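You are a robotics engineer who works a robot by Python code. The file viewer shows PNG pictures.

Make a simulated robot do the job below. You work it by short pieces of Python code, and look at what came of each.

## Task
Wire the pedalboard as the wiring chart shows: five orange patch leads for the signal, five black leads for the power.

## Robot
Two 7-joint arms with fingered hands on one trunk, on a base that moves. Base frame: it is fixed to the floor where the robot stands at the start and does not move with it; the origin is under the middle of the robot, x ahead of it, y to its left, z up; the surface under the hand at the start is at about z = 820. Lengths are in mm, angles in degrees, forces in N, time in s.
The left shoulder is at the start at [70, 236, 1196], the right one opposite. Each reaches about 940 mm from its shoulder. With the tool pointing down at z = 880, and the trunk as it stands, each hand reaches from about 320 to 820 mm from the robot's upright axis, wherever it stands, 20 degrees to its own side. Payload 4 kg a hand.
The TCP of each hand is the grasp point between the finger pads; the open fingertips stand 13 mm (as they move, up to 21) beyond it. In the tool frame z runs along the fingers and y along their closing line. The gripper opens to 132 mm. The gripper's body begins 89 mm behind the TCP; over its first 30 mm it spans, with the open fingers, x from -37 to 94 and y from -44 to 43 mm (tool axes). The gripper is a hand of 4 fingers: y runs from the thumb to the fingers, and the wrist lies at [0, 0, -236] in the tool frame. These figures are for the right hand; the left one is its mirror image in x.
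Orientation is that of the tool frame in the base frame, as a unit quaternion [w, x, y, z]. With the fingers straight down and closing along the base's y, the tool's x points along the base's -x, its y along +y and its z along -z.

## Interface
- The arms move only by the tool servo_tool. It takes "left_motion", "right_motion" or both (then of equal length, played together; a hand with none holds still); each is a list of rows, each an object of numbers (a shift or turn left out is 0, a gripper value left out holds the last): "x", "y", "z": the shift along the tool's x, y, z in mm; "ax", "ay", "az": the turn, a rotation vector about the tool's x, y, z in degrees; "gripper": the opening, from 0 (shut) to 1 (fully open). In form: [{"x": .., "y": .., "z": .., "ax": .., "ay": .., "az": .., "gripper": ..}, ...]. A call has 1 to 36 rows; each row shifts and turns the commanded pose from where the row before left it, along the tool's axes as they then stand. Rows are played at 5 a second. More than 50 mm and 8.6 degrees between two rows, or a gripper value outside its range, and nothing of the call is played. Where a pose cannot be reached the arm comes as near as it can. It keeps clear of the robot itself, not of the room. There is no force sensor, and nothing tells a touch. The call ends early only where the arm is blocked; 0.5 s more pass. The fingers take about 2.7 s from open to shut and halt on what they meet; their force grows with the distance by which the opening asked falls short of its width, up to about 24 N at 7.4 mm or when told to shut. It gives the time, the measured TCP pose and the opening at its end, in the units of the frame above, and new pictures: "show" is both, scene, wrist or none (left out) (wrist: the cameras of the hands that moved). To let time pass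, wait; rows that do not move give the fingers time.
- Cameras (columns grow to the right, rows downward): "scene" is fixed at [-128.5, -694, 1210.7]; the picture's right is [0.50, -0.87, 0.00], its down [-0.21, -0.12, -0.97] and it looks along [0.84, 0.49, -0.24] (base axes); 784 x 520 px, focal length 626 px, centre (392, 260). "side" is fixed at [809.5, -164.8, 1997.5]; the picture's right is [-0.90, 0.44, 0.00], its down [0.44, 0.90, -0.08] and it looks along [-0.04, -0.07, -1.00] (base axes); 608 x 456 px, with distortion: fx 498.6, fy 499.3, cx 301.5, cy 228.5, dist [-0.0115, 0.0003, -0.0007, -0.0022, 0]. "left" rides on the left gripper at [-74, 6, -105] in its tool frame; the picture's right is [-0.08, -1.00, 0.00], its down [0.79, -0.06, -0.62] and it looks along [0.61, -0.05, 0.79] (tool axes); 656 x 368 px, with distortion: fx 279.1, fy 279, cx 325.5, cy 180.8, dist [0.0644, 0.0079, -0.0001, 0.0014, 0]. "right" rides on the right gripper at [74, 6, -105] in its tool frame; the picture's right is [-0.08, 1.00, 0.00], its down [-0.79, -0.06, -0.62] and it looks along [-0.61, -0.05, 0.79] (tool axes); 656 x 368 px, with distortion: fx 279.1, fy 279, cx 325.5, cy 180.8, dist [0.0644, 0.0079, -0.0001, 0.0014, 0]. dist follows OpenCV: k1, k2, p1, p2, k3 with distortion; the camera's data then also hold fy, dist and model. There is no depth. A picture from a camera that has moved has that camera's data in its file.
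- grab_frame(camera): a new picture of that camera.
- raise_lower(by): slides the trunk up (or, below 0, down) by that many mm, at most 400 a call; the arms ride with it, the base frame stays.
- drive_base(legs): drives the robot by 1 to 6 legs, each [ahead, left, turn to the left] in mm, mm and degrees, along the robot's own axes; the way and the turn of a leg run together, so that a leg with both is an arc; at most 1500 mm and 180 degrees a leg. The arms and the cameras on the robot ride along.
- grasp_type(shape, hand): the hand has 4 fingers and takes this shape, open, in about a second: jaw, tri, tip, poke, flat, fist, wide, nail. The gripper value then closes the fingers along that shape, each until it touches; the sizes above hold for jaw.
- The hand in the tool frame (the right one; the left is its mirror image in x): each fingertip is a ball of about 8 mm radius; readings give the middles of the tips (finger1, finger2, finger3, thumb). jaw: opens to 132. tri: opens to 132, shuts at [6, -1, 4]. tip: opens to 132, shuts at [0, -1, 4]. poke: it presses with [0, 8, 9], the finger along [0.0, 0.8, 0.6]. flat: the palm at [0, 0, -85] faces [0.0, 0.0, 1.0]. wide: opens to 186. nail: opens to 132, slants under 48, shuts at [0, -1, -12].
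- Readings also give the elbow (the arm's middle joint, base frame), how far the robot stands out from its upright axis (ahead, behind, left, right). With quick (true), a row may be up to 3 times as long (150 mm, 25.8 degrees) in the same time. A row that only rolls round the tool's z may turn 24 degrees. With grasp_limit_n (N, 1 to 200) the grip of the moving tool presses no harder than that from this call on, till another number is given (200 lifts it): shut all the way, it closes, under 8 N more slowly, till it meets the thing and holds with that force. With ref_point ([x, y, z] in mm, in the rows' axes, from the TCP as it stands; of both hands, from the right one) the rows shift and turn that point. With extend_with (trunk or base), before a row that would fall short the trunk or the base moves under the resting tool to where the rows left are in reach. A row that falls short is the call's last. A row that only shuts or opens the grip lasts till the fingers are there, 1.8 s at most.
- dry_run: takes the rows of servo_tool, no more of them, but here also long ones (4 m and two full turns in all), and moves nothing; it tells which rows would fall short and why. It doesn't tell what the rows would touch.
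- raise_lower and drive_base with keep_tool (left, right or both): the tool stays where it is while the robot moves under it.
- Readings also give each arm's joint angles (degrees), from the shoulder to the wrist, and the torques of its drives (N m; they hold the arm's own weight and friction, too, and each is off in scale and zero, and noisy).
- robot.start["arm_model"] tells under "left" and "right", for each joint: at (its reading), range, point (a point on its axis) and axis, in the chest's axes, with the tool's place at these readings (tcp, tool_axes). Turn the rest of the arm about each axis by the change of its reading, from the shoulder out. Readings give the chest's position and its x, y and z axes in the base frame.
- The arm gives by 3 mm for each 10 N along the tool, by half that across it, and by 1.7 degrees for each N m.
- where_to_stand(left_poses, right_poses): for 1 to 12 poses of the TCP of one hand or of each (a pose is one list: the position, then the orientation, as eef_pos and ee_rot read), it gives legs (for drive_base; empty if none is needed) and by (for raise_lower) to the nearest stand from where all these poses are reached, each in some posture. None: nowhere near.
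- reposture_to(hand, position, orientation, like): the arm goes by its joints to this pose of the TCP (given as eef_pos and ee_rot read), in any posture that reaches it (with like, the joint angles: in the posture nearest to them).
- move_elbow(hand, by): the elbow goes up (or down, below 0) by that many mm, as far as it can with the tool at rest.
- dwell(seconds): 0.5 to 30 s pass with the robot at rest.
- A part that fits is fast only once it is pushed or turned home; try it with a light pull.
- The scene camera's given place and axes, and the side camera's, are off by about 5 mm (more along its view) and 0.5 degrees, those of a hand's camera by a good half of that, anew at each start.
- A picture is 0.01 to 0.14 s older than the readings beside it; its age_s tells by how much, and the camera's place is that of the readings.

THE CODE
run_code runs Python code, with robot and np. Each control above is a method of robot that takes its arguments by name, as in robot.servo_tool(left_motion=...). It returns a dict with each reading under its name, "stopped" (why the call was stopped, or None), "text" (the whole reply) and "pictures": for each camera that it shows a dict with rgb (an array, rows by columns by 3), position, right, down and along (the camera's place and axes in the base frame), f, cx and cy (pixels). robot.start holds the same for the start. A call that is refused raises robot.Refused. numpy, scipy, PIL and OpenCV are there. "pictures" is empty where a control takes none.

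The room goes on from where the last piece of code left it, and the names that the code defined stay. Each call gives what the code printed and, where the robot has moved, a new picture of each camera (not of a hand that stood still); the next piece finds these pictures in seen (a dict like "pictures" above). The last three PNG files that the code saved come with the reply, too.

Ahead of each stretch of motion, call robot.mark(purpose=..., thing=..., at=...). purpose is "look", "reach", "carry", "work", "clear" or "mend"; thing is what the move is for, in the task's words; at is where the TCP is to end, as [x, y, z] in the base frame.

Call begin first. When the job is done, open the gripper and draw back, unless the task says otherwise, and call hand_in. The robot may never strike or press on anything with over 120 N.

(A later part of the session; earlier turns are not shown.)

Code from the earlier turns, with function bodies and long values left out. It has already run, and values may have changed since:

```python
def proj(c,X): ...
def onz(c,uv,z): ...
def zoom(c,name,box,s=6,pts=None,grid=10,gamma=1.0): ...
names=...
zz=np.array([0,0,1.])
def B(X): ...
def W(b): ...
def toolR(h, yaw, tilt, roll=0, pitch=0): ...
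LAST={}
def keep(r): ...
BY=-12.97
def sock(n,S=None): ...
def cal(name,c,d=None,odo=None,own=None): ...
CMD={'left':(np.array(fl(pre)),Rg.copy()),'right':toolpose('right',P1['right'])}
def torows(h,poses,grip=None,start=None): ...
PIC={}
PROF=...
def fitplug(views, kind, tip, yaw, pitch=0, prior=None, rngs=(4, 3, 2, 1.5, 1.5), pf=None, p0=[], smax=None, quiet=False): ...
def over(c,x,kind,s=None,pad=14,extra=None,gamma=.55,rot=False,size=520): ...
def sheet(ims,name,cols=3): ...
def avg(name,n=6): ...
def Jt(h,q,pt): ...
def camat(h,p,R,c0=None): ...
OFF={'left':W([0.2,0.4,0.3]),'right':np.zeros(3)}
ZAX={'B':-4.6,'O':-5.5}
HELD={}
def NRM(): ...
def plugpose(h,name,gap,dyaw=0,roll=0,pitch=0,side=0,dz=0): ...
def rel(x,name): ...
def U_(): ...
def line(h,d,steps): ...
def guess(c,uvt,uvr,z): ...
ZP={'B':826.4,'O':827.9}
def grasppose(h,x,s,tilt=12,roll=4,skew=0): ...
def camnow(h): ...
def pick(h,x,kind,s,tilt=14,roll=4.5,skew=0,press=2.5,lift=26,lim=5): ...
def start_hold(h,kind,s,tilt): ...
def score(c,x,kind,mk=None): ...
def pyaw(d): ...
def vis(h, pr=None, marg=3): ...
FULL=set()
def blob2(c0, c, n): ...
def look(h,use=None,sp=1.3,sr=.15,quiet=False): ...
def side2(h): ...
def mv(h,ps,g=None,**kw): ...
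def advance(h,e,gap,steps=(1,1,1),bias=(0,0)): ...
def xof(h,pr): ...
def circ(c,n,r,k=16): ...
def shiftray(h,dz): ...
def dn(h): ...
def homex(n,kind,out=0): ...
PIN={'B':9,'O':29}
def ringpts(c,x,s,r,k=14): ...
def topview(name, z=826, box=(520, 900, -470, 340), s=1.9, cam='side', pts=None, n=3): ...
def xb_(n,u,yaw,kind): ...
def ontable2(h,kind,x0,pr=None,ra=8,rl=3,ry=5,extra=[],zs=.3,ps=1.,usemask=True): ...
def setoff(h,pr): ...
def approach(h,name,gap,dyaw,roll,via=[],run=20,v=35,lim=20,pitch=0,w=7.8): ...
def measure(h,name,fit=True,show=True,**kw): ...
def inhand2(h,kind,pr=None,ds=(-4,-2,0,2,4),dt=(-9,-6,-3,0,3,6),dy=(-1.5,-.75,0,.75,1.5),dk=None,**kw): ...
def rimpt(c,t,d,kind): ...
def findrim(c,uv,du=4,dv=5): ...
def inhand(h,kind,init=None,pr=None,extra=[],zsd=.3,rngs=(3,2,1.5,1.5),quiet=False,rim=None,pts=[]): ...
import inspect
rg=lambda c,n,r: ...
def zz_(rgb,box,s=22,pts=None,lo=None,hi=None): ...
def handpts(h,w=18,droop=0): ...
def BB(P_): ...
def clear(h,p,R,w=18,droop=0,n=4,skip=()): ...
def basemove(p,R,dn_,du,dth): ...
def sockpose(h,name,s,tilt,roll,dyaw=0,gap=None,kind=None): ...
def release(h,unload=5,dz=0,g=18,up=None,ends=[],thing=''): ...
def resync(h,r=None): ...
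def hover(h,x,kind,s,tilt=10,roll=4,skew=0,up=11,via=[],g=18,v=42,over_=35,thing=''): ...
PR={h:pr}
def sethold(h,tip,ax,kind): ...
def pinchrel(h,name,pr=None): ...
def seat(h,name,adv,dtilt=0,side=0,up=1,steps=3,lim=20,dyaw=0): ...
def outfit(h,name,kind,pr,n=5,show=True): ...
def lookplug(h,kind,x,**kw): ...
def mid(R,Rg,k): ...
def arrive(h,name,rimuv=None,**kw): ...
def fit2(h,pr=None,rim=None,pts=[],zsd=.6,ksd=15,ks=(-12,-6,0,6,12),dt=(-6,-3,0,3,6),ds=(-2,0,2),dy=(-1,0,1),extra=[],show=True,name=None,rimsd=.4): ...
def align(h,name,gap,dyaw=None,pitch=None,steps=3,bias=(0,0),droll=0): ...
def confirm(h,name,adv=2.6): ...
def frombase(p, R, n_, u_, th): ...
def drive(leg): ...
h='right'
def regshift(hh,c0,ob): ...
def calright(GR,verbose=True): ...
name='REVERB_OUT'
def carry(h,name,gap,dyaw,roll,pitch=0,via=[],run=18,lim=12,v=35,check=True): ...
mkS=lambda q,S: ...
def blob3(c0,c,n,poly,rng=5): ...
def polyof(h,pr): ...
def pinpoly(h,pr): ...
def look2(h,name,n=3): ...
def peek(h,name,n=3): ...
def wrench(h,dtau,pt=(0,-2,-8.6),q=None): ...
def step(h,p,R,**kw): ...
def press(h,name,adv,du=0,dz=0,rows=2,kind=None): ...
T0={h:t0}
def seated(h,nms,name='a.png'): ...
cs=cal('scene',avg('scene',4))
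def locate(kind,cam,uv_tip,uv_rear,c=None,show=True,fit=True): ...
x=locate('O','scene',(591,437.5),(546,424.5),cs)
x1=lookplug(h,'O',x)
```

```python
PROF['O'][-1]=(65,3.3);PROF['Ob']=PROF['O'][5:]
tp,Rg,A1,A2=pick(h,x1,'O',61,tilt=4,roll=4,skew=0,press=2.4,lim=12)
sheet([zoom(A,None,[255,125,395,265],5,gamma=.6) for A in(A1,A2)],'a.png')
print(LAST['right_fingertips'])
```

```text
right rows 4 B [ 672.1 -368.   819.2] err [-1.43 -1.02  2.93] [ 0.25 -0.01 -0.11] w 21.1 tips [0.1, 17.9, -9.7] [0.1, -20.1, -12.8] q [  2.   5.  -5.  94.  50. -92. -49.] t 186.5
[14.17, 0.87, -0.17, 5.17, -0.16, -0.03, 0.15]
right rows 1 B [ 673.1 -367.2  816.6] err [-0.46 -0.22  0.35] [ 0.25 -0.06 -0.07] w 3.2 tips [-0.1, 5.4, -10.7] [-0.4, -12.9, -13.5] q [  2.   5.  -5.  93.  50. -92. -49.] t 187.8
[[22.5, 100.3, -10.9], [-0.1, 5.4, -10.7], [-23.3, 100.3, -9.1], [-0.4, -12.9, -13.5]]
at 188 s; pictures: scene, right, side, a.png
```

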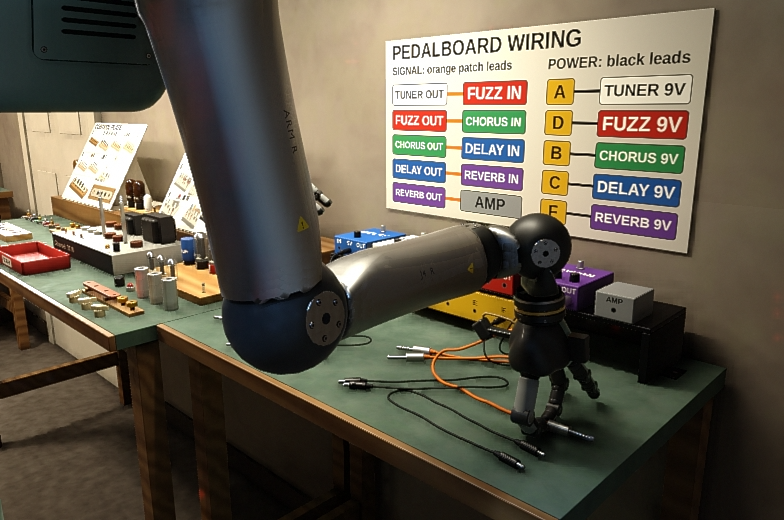

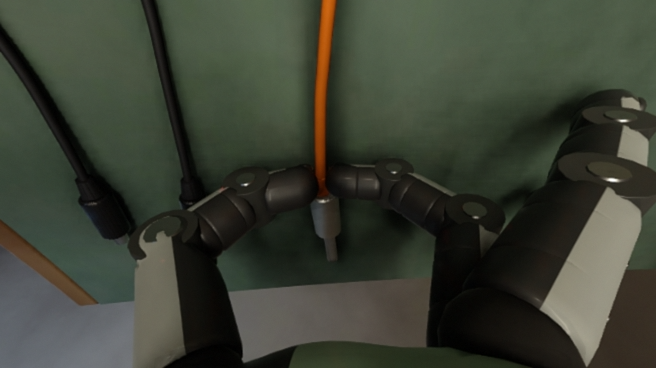

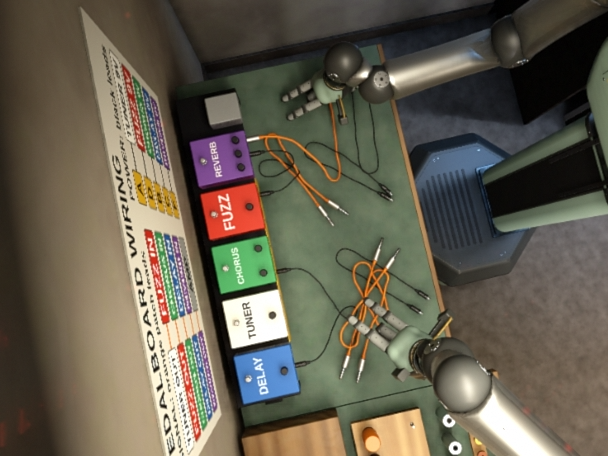

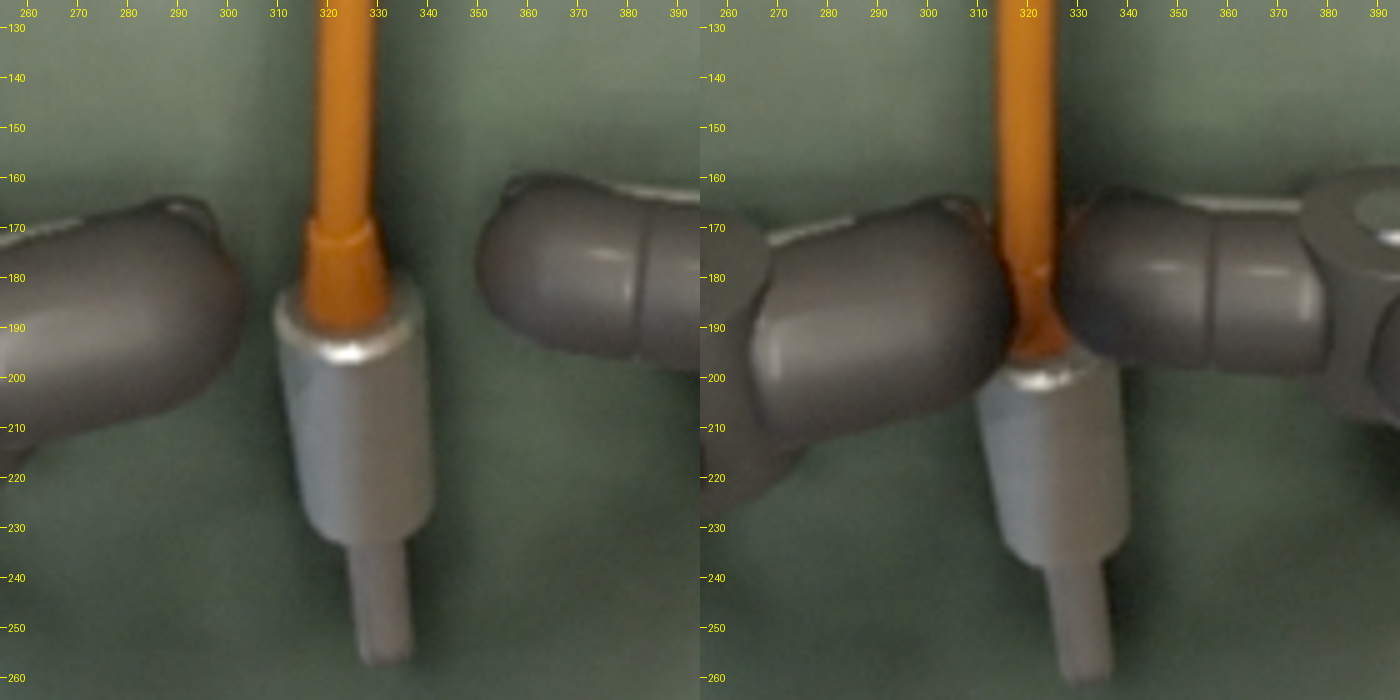

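```python
name='AMP';sethold(h,[-64.5,-1.8,-8.5],[-2.8,-7.2],'O');OFF[h]=W(np.array([-.5,3.,.8]))
robot.mark(purpose='carry',thing='orange patch lead to AMP',at=plugpose(h,name,14,0,26)[0].tolist())
b=B(CMD[h][0])
r=carry(h,name,14,0,26,0,via=[(b[0]+2,b[1],b[2]+25,0),(715,-360,910,.45)])
if r: pr,x=arrive(h,name)
```

```text
clearance at home [(('pedals', 'idleF'), 7.0), (('knobs', 'idleF'), 10.9), (('REVERB_OUT', 'idleF'), 23.0), (('amp', 'finger'), 24.5)]
right rows 15 B [ 800.8 -350.4  918.3] err [-1.32 -2.27  2.52] [-0.   -0.06 -0.11] w 0.0 tips [0.0, 5.6, -10.0] [0.1, -12.1, -12.1] q [  33.   -4.   30.   70.   14. -110. -124.] t 191.3
 reg d [-0.06 -1.21  2.75] [ 0.07 -0.05  0.05] res [('CHORUS_OUT', 0.1), ('FUZZ_IN', 0.1), ('AMP', 0.1)]
 rim [324.3 196. ] [328.  197.2] 30
 gap,side,up [14.04 -1.16  2.8 ] yaw 0.0 pitch 0.1
at 191 s; pictures: scene, right, side, a.png
```

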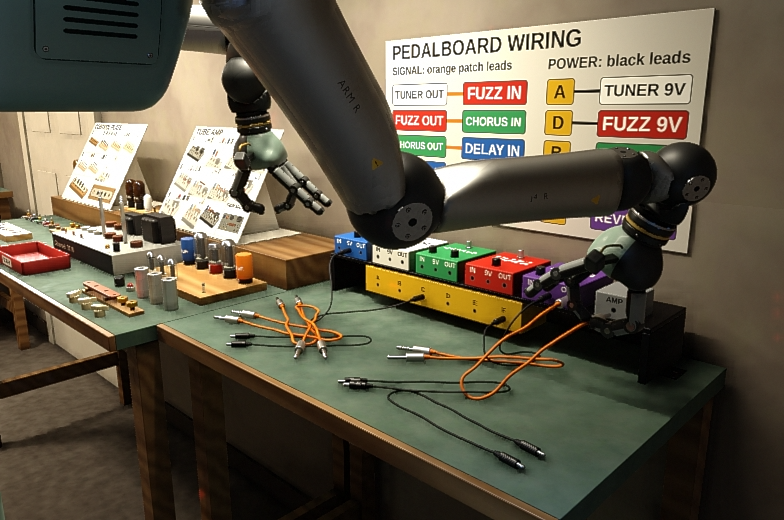

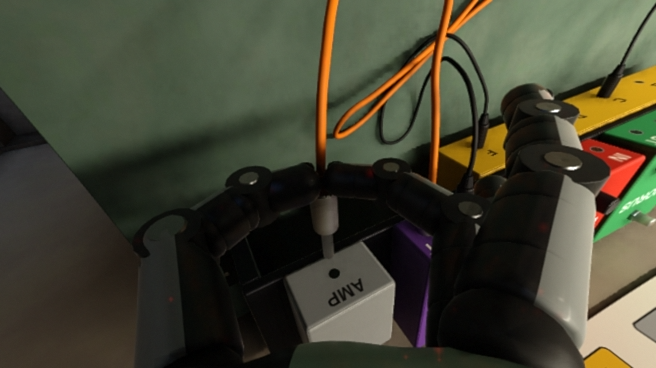

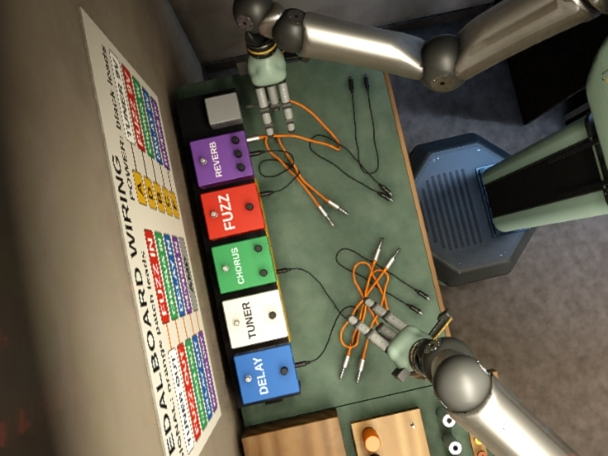

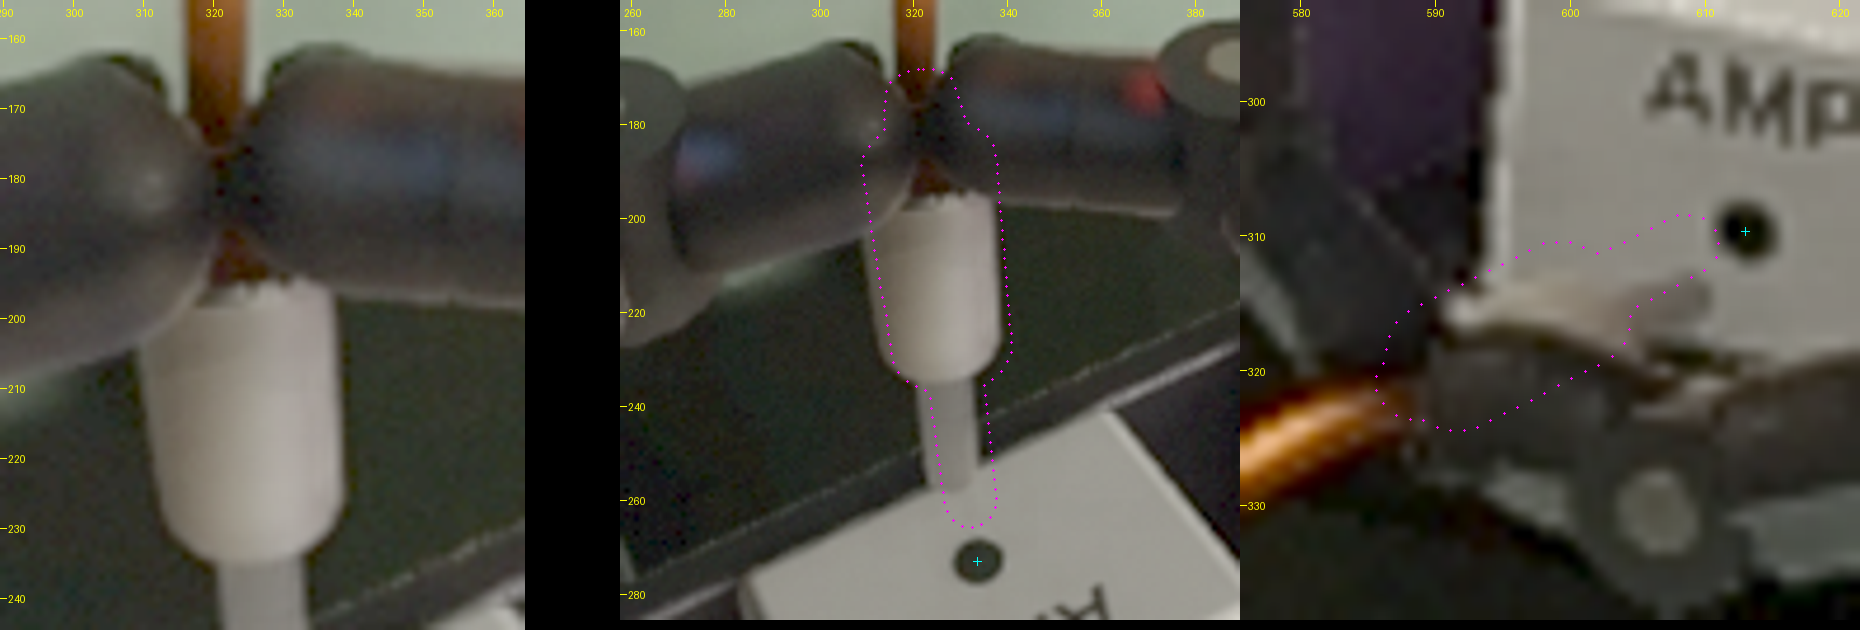

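```python
cc=cal('scene',avg('scene',6));H0=HELD[h]
x=fit2(h,rim=(325,197.3),ks=(-2,0,2),dt=(2,4,6,8),ds=(-1,1),zsd=.4,name=name,show=False);H1=HELD[h]
x=fit2(h,rim=(325,197.3),ks=(0,),dt=(0,),ds=(-1,0,1),zsd=2,name=name,pts=[(cc,2.5,np.array([608.7,314.5]),.3)])
```

```text
fit tip [ 866.5 -352.6  919.3] yaw -0.1 pitch -4.6 [] sd [0.4 0.2 0.5 0.3 0.5] [(125, 0.15)]
 in hand: tip [-65.1  -4.   -3.6] s 65.2 axis [-3.3 -7.4] tilt 3.3 skew -0.6 priors [-0.4 -0.2 -0.   0. ]
 gap,side,up [13.61 -0.99 -2.54] yaw 0.7 pitch -4.6
fit tip [ 866.5 -352.5  918.8] yaw -0.0 pitch -5.1 [] sd [0.9 0.1 0.5 0.3 0.5] [(123, 0.16)]
 in hand: tip [-65.1  -4.1  -3.2] s 65.2 axis [-3.2 -7.5] tilt 3.8 skew -0.7 priors [-0.1 -0.1 -0.   0.6 -1.  -0.9]
 gap,side,up [13.62 -0.87 -2.98] yaw 0.8 pitch -5.1
at 191 s; pictures: a.png
```

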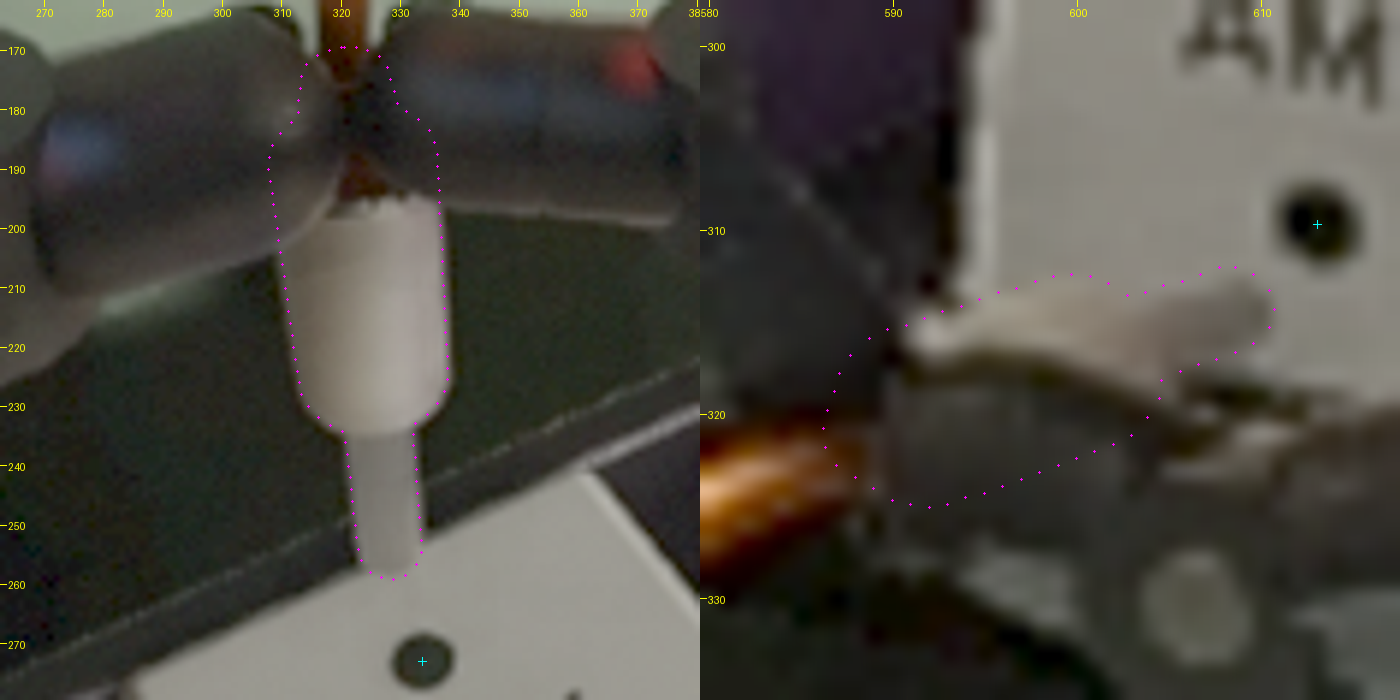

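```python
ZAX['O']=-7.4
ps,cl=align(h,name,3.5,0,-.3,4,bias=(0,.8))
r=mv(h,ps);pr,x,e=peek(h,name)
```

```text
clearance at home [(('pedals', 'idleF'), 5.3), (('knobs', 'idleF'), 13.4), (('REVERB_OUT', 'idleF'), 13.5), (('REVERB_OUT', 'idleR'), 22.7)]
right rows 4 B [ 811.4 -347.1  916.4] err [-1.13 -0.56  2.23] [-0.18 -0.07 -0.12] w 0.0 tips [0.0, 5.6, -10.0] [0.1, -12.1, -12.1] q [  33.   -6.   32.   73.   13. -106. -126.] t 192.4
 reg d [-0.    1.11 -1.02] [-0.07  0.04 -0.04] res [('CHORUS_OUT', 0.7), ('FUZZ_IN', 0.2), ('D', 0.2)]
 target (array([-0.1,  0.2]), 0.04067196701980303, 28, 0.9)
 reg d [-0.08  1.22 -1.04] [-0.07  0.05 -0.06] res [('CHORUS_OUT', 0.6), ('FUZZ_IN', 0.1), ('D', 0.2), ('AMP', 0.0), ('AMP', 0.0), ('AMP', 0.0)]
 gap,side,up [ 3.6   1.1  -0.34] yaw -0.1 pitch -0.4 pinch [68.8  1.2  0.1] [26.68, 1.05, -3.73, 6.37, -0.29, -0.14, 0.07]
at 192 s; pictures: scene, right, side, a.png
```

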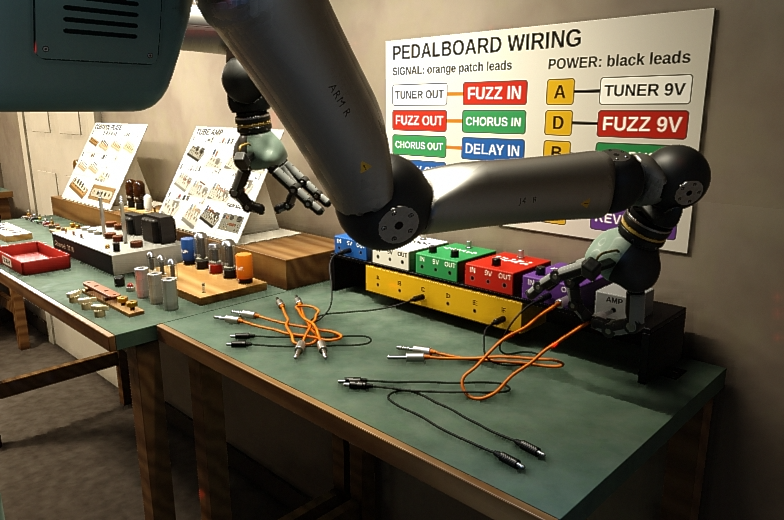

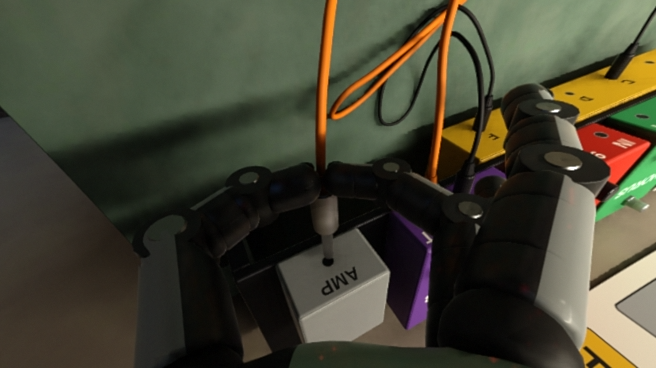

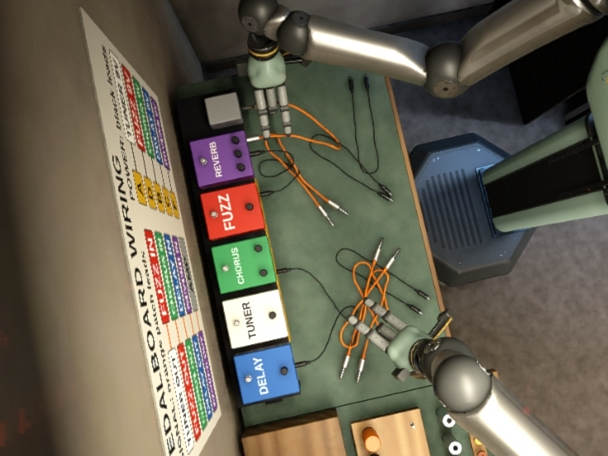

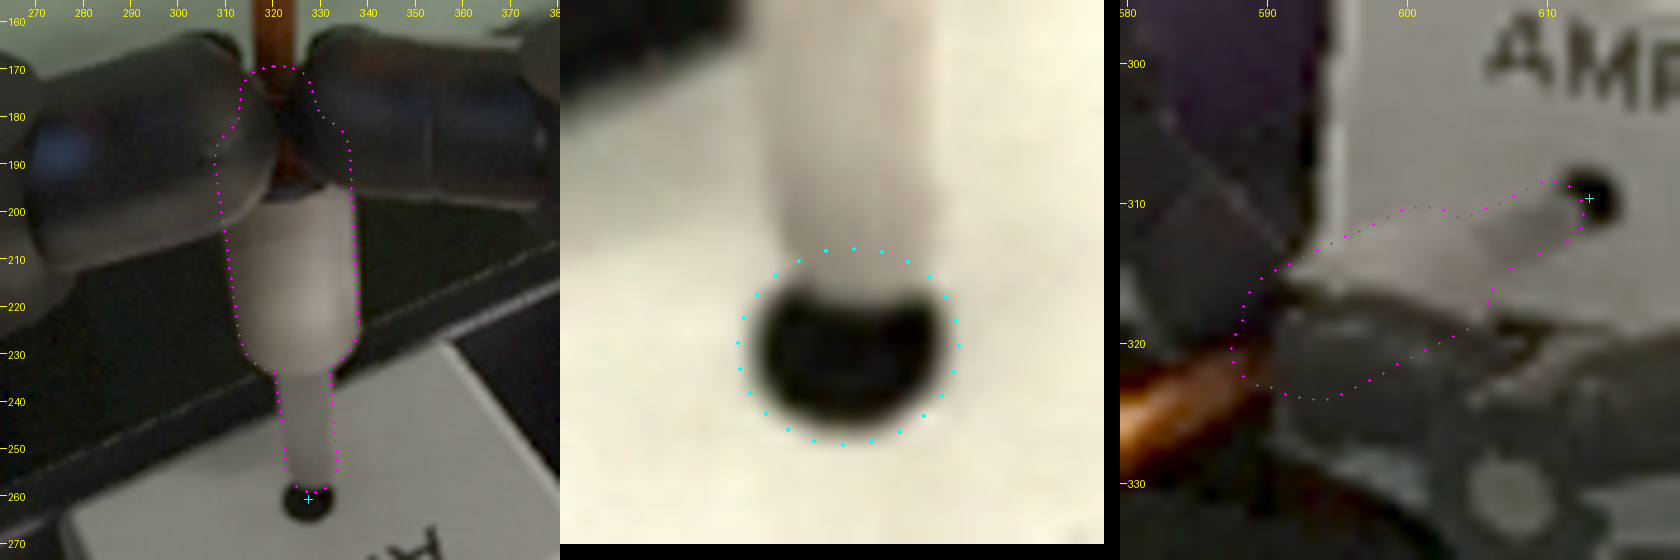

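```python
def rows_(h,ps,**kw):
    r=keep(robot.servo_tool(**{h+'_motion':torows(h,ps)},show='none',**kw));CMD[h]=ps[-1];return np.array(r[h+'_eef_pos']),r
def enter(h,name,e,depth=4.5,bias=(0,.6)):
    T0[h]=np.array(LAST[h+'_joint torques']);ps=advance(h,e,-depth,steps=(.6,1,1),bias=bias)
    E0[h]=(np.array(LAST[h+'_eef_pos']),e[0],CMD[h][0].copy())
    robot.mark(purpose='work',thing='%s into %s'%('black power lead' if HELD[h][2]=='B' else 'orange patch lead',name.replace('_',' ')),at=(ps[-1][0]+(PIN[HELD[h][2]]-depth)*NRM()).tolist())
    q,r=rows_(h,ps);return state(h)
def state(h):
    q=np.array(LAST[h+'_eef_pos']);d=(q-E0[h][0])@NRM()-E0[h][1];lag=(CMD[h][0]-E0[h][2])@NRM()-(q-E0[h][0])@NRM();F=wrench(h,np.array(LAST[h+'_joint torques'])-T0[h])[0]
    print('  depth %.1f lag %.1f'%(d,lag),'lat',B(q-E0[h][0])[1:].round(1),'F',F,LAST['clock']);return d,lag,F
def shove(h,name,dz=.8,du=0,full=None,lim=20):
    full=full or PIN[HELD[h][2]];R=CMD[h][1];d,lag,F=state(h);off=np.array([du,dz]);lat=lambda o:o[0]*U_()+o[1]*zz;base=CMD[h][0].copy();tries=0
    for it in range(9):
        adv=min(9.,full-d+7.5-lag) if lag<7 else 2.5
        if adv<1.5: adv=2.5
        ps=[(base+adv*k*NRM()+lat(off),R) for k in(.45,1)];base=base+adv*NRM();d0=d;rows_(h,ps,grasp_limit_n=lim);d,lag,F=state(h)
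        if d>full-1.8 and d-d0<.9 and lag>6.5: print('  at the stop');return True
        if lag>7.5 and d<=full-1.8 and d-d0<.45*adv:
            base=base-(lag-7)*NRM();ok=False;tries+=1
            for o in[(0,2),(-2,.5),(0,-2),(2,.5),(0,3.5)]:
                rows_(h,[(base+lat(off+o),R)]);d1,lag,F=state(h)
                if d1-d>1.5: off=off+o;d=d1;ok=True;print('  freed by',o);break
            if not ok or tries>2: print('  stuck');rows_(h,[(base+lat(off)-3*NRM(),R)]);return False
    return False
def after(h,name):
    q=np.array(LAST[h+'_eef_pos']);OFF[h]=OFF0[h]+(q-E0[h][0])-(CMD[h][0]-E0[h][2]);PIC[h]=avg(h,3);pr,ob=look(h,use=[k for k in names if k!=name]);setoff(h,pr);PR[h]=pr
    print(' pinch',pinchrel(h,name).round(1));outfit(h,name,HELD[h][2],pr);return pr
E0={};OFF0={h:OFF[h].copy()}
d,lag,F=enter(h,name,e)
if lag<3: ok=shove(h,name)
pr=after(h,name)
```

```text
depth 7.0 lag -2.5 lat [-2.7  1.7] F [-1.  -1.  -0.2] 193.5
  depth 7.0 lag -2.5 lat [-2.7  1.7] F [-1.  -1.  -0.2] 193.5
  depth 13.3 lag 0.2 lat [-2.  1.] F [ 3.3 -0.4  1.5] 194.4
  depth 18.7 lag 3.8 lat [-1.7  0.3] F [10.4  0.7  1.7] 195.3
  depth 28.6 lag 2.9 lat [-1.9 -0.4] F [10.2  1.   1.9] 196.1
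  depth 30.3 lag 6.2 lat [-1.5  0. ] F [15.2  0.7  3.1] 196.8
  depth 30.6 lag 8.4 lat [-1.5 -0.1] F [22.5  2.8  4.2] 197.4
  at the stop
 reg d [-0.58 -0.26  1.01] [ 0.05  0.08 -0.03] res [('FUZZ_IN', 0.4), ('FUZZ_9V', 0.5), ('FUZZ_OUT', 1.1), ('D', 0.2), ('E', 0.4)]
 pinch [35.2 -0.1  1. ]
at 197 s; pictures: scene, right, side, a.png
```

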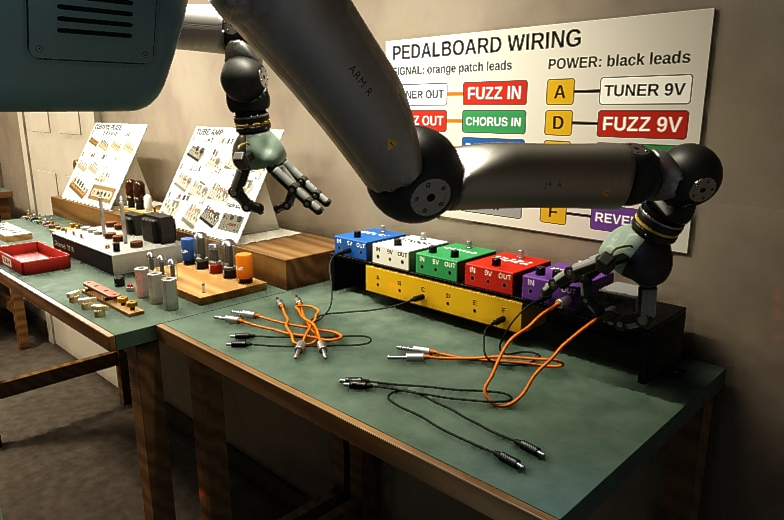

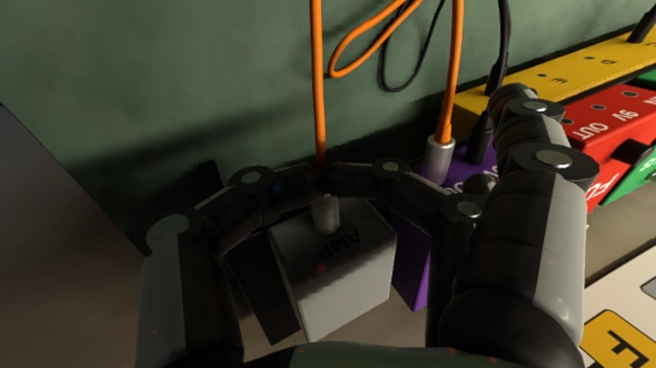

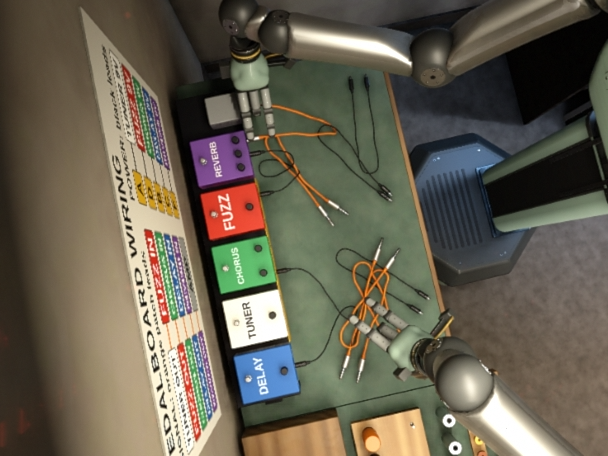

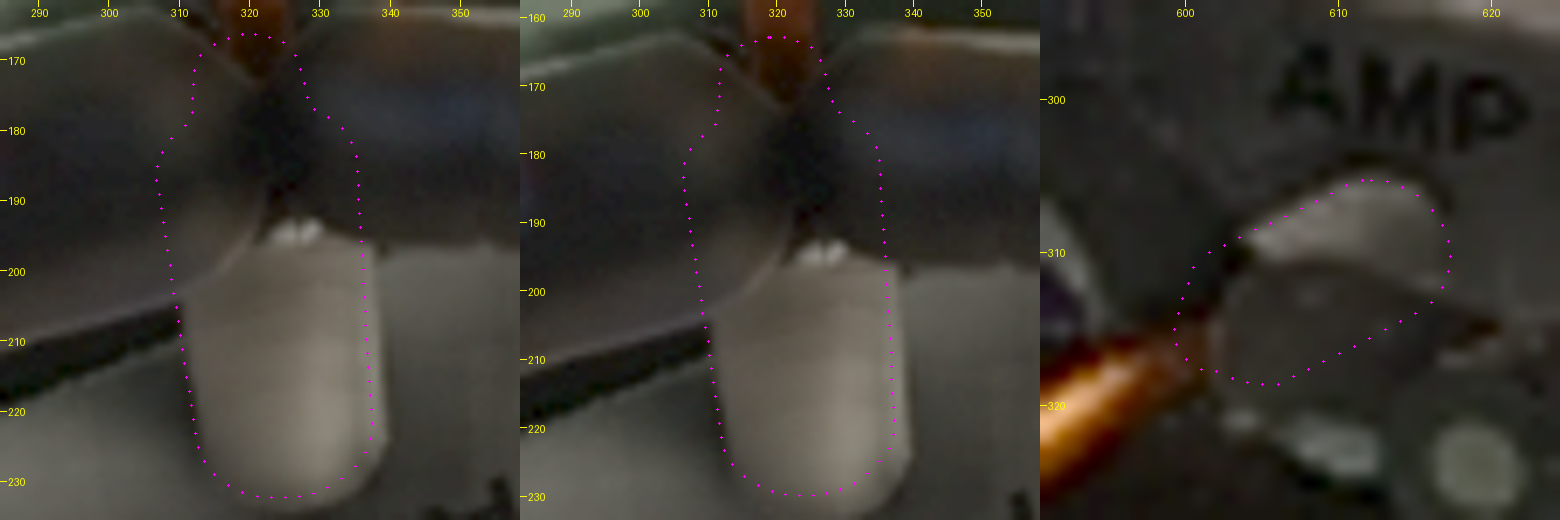

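```python
FULL.add(name)
r=release(h,9.5,-.5,g=18,ends=[(W(np.array([690.,-365,955])),toolR(h,BY-50,6,4))],thing='orange patch lead in AMP')
OFF[h]=W(np.array([-.5,2.5,1]))
cs=cal('scene',avg('scene',4))
zoom(cs,'a.png',[480,425,560,485],12,gamma=.7)
topview('t.png',box=(540,900,-480,-40),s=2.6)
```

```text
right rows 10 B [ 690.9 -364.6  954.3] err [ 0.86  0.35 -0.74] [-0.04 -0.06  0.02] w 19.0 tips [0.2, 16.5, -11.1] [0.2, -19.5, -12.5] q [   6.   14.   -6.  112.   33. -112.  -64.] t 201.3
at 201 s; pictures: scene, right, side, a.png, t.png
```

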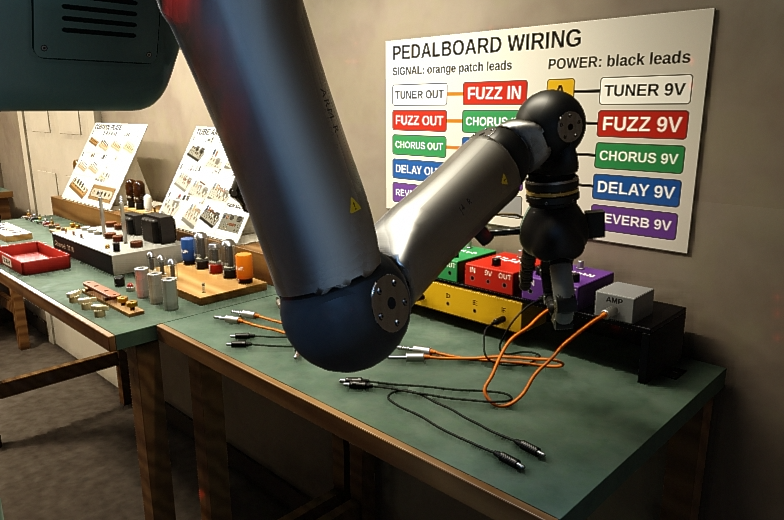

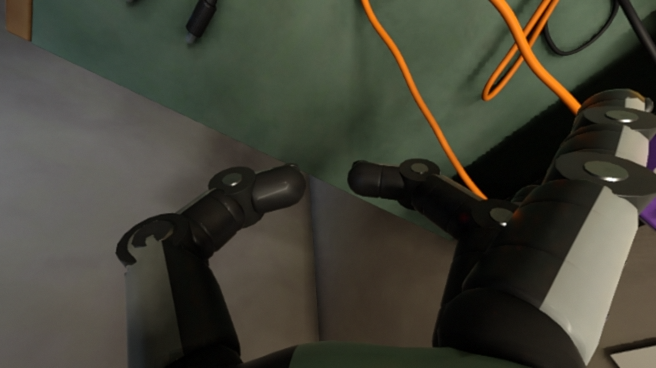

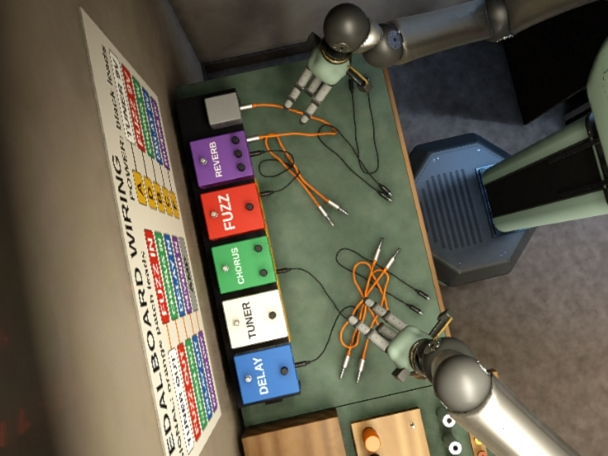

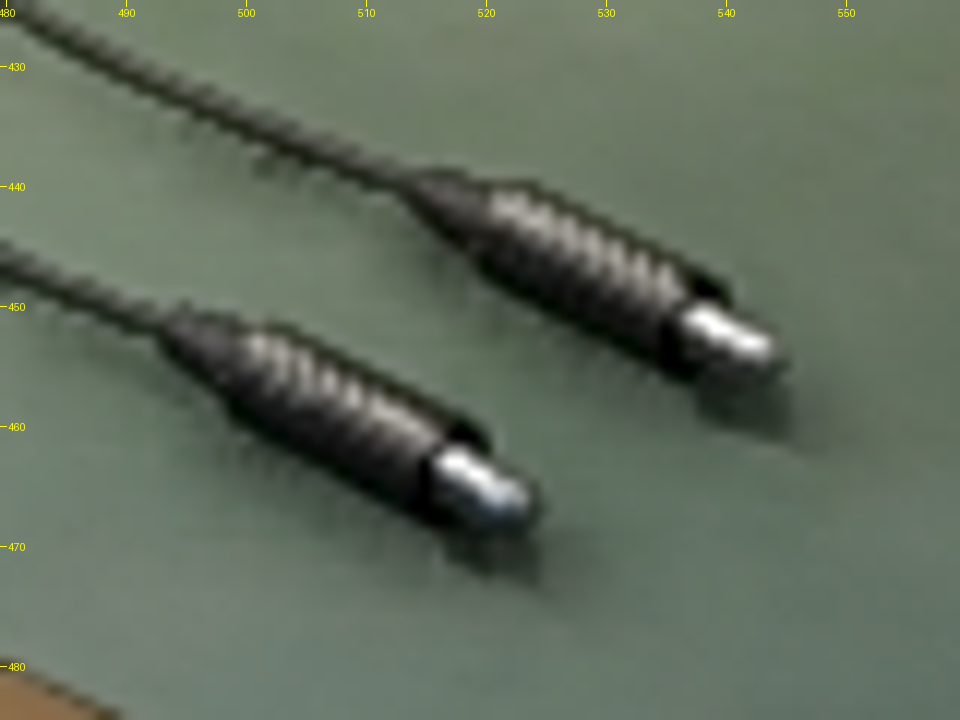

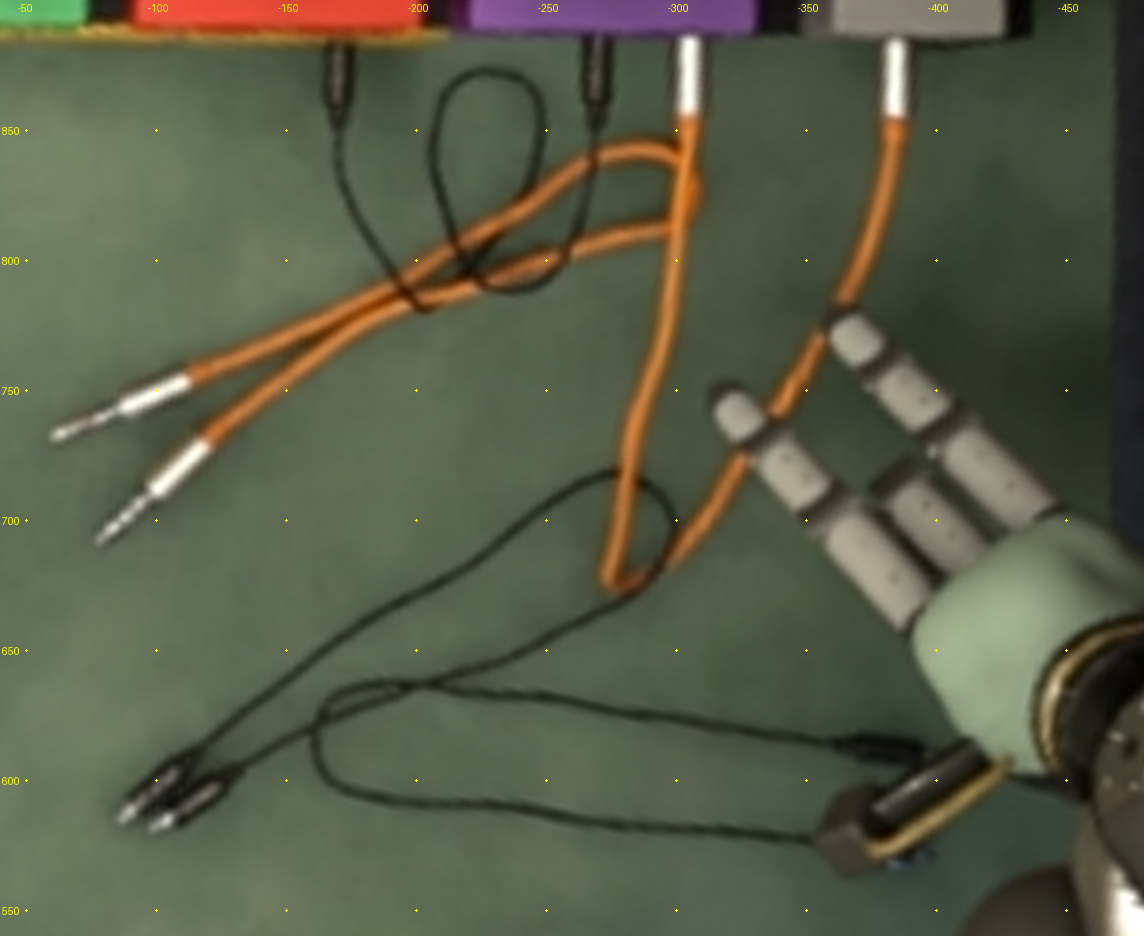

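```python
cs=cal('scene',avg('scene',8));cd=avg('side',8)
sheet([zoom(cs,None,[470,370,535,420],13,gamma=.7),zoom(cd,None,[310,112,350,145],20,gamma=.7)],'a.png')
x=locate('B','scene',(524,466.5),(494,452.5),cs)
```

```text
[ 572.8 -396.6  826.2] -97.0
at 201 s; pictures: a.png, b.png
```

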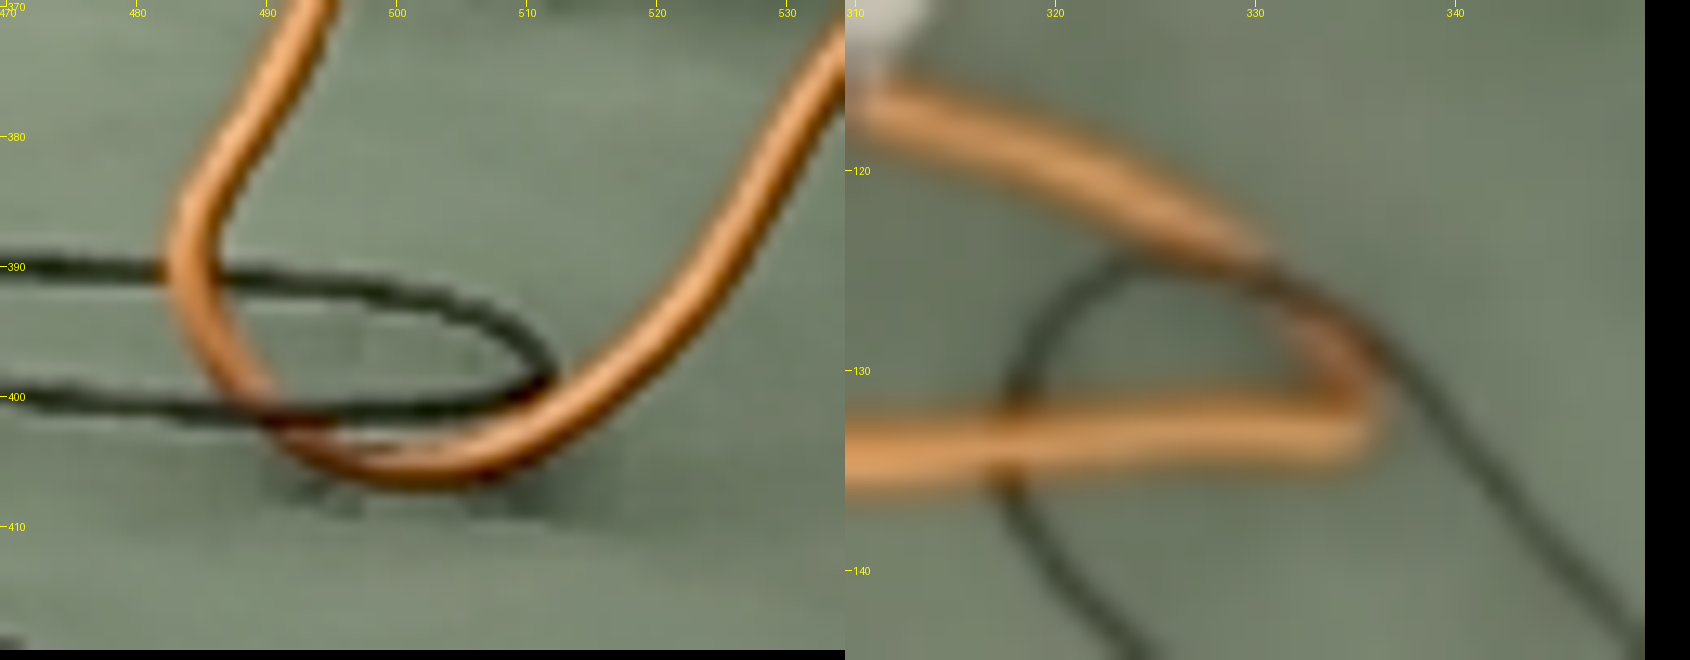

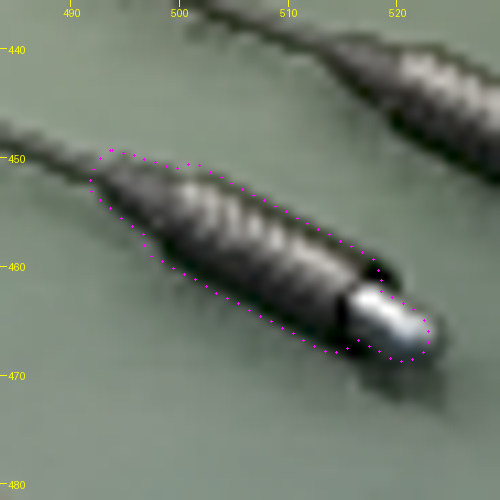

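```python
r=hover(h,x,'B',36.5,8,5,0,up=11,g=18,over_=30,thing='black power lead for D and FUZZ 9V')
x1=lookplug(h,'B',x)
```

```text
clear [(('table', 'idleR'), 7.3), (('table', 'idleF'), 13.7), (('table', 'palm'), 69.3)]
right rows 9 B [ 578.8 -366.7  828.8] err [-0.6  -2.56  0.04] [-0.23 -0.07 -0.08] w 19.0 tips [0.2, 16.5, -11.1] [0.2, -19.5, -12.5] q [-12.  18. -17. 111.  50. -94. -22.] t 203.5
 no sockets seen
fit tip [ 569.3 -398.4  826.3] yaw -96.6 pitch 0.1 [] sd [0.3 0.6 0.4 0.6 0.9] [(97, 0.21)]
[ 569.3 -398.4  826.3] -96.6 shift [-3.5 -1.8  0. ]
at 204 s; pictures: scene, right, side, a.png
```

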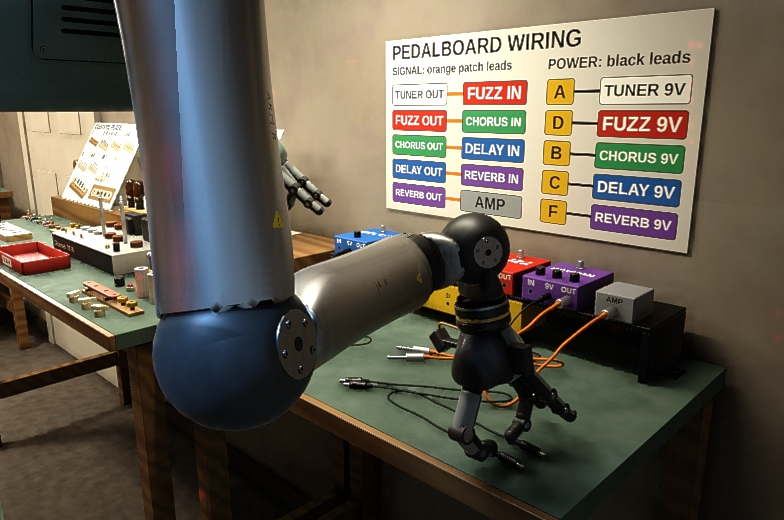

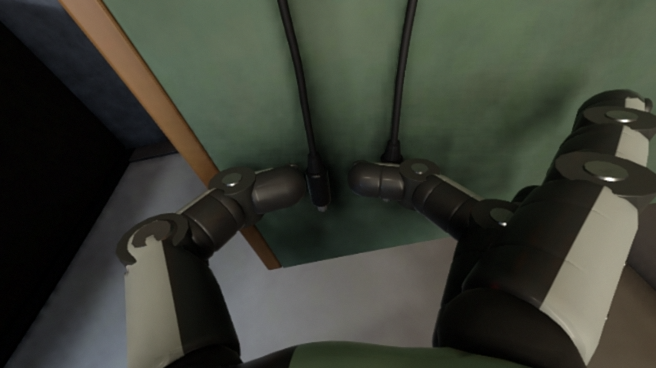

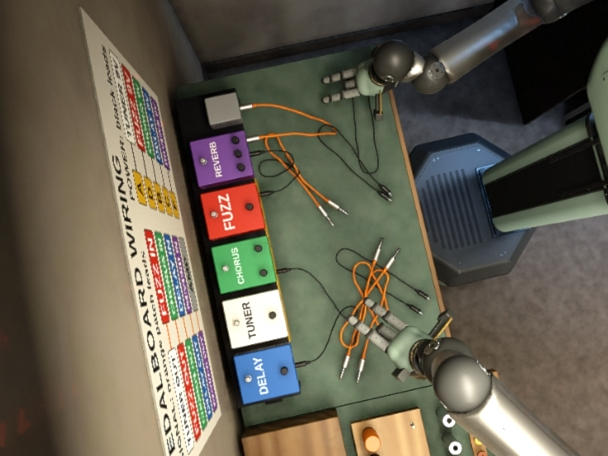

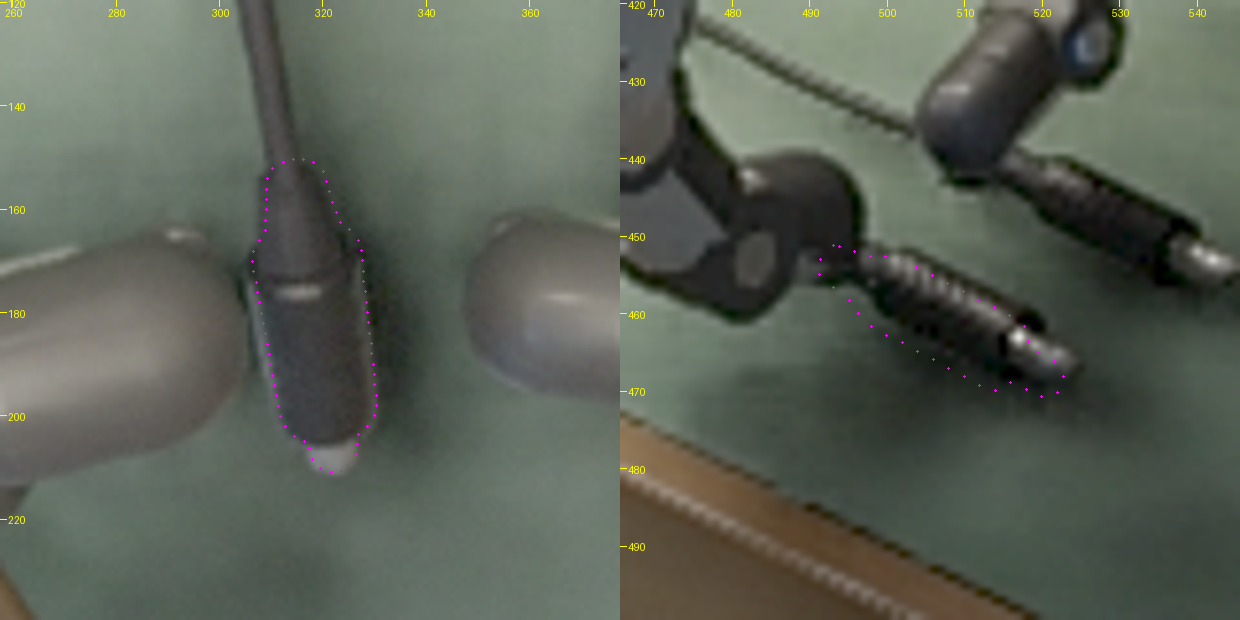

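```python
tp,Rg,A1,A2=pick(h,x1,'B',36,tilt=9,roll=5.5,skew=0,press=2.4,lim=12)
sheet([zoom(A,None,[260,130,390,250],5,gamma=.45) for A in(A1,A2)],'a.png')
print(LAST['right_fingertips'])
```

```text
right rows 4 B [ 575.  -365.4  818.1] err [-0.61  1.11  2.69] [0.06 0.31 0.11] w 19.8 tips [0.2, 16.5, -11.1] [-0.4, -18.1, -13.3] q [-13.  17. -17. 109.  50. -92. -22.] t 204.8
[7.77, 3.17, 1.59, 4.44, -0.02, 0.66, 0.22]
right rows 1 B [ 575.5 -366.8  818.1] err [-0.02 -0.28  2.7 ] [-0.23 -0.03  0.14] w 3.1 tips [0.5, 6.5, -12.0] [0.1, -11.3, -14.1] q [-13.  17. -17. 109.  50. -91. -22.] t 206.5
[[22.8, 93.6, -3.8], [0.5, 6.5, -12.0], [-22.9, 90.7, -2.6], [0.1, -11.3, -14.1]]
at 207 s; pictures: scene, right, side, a.png
```

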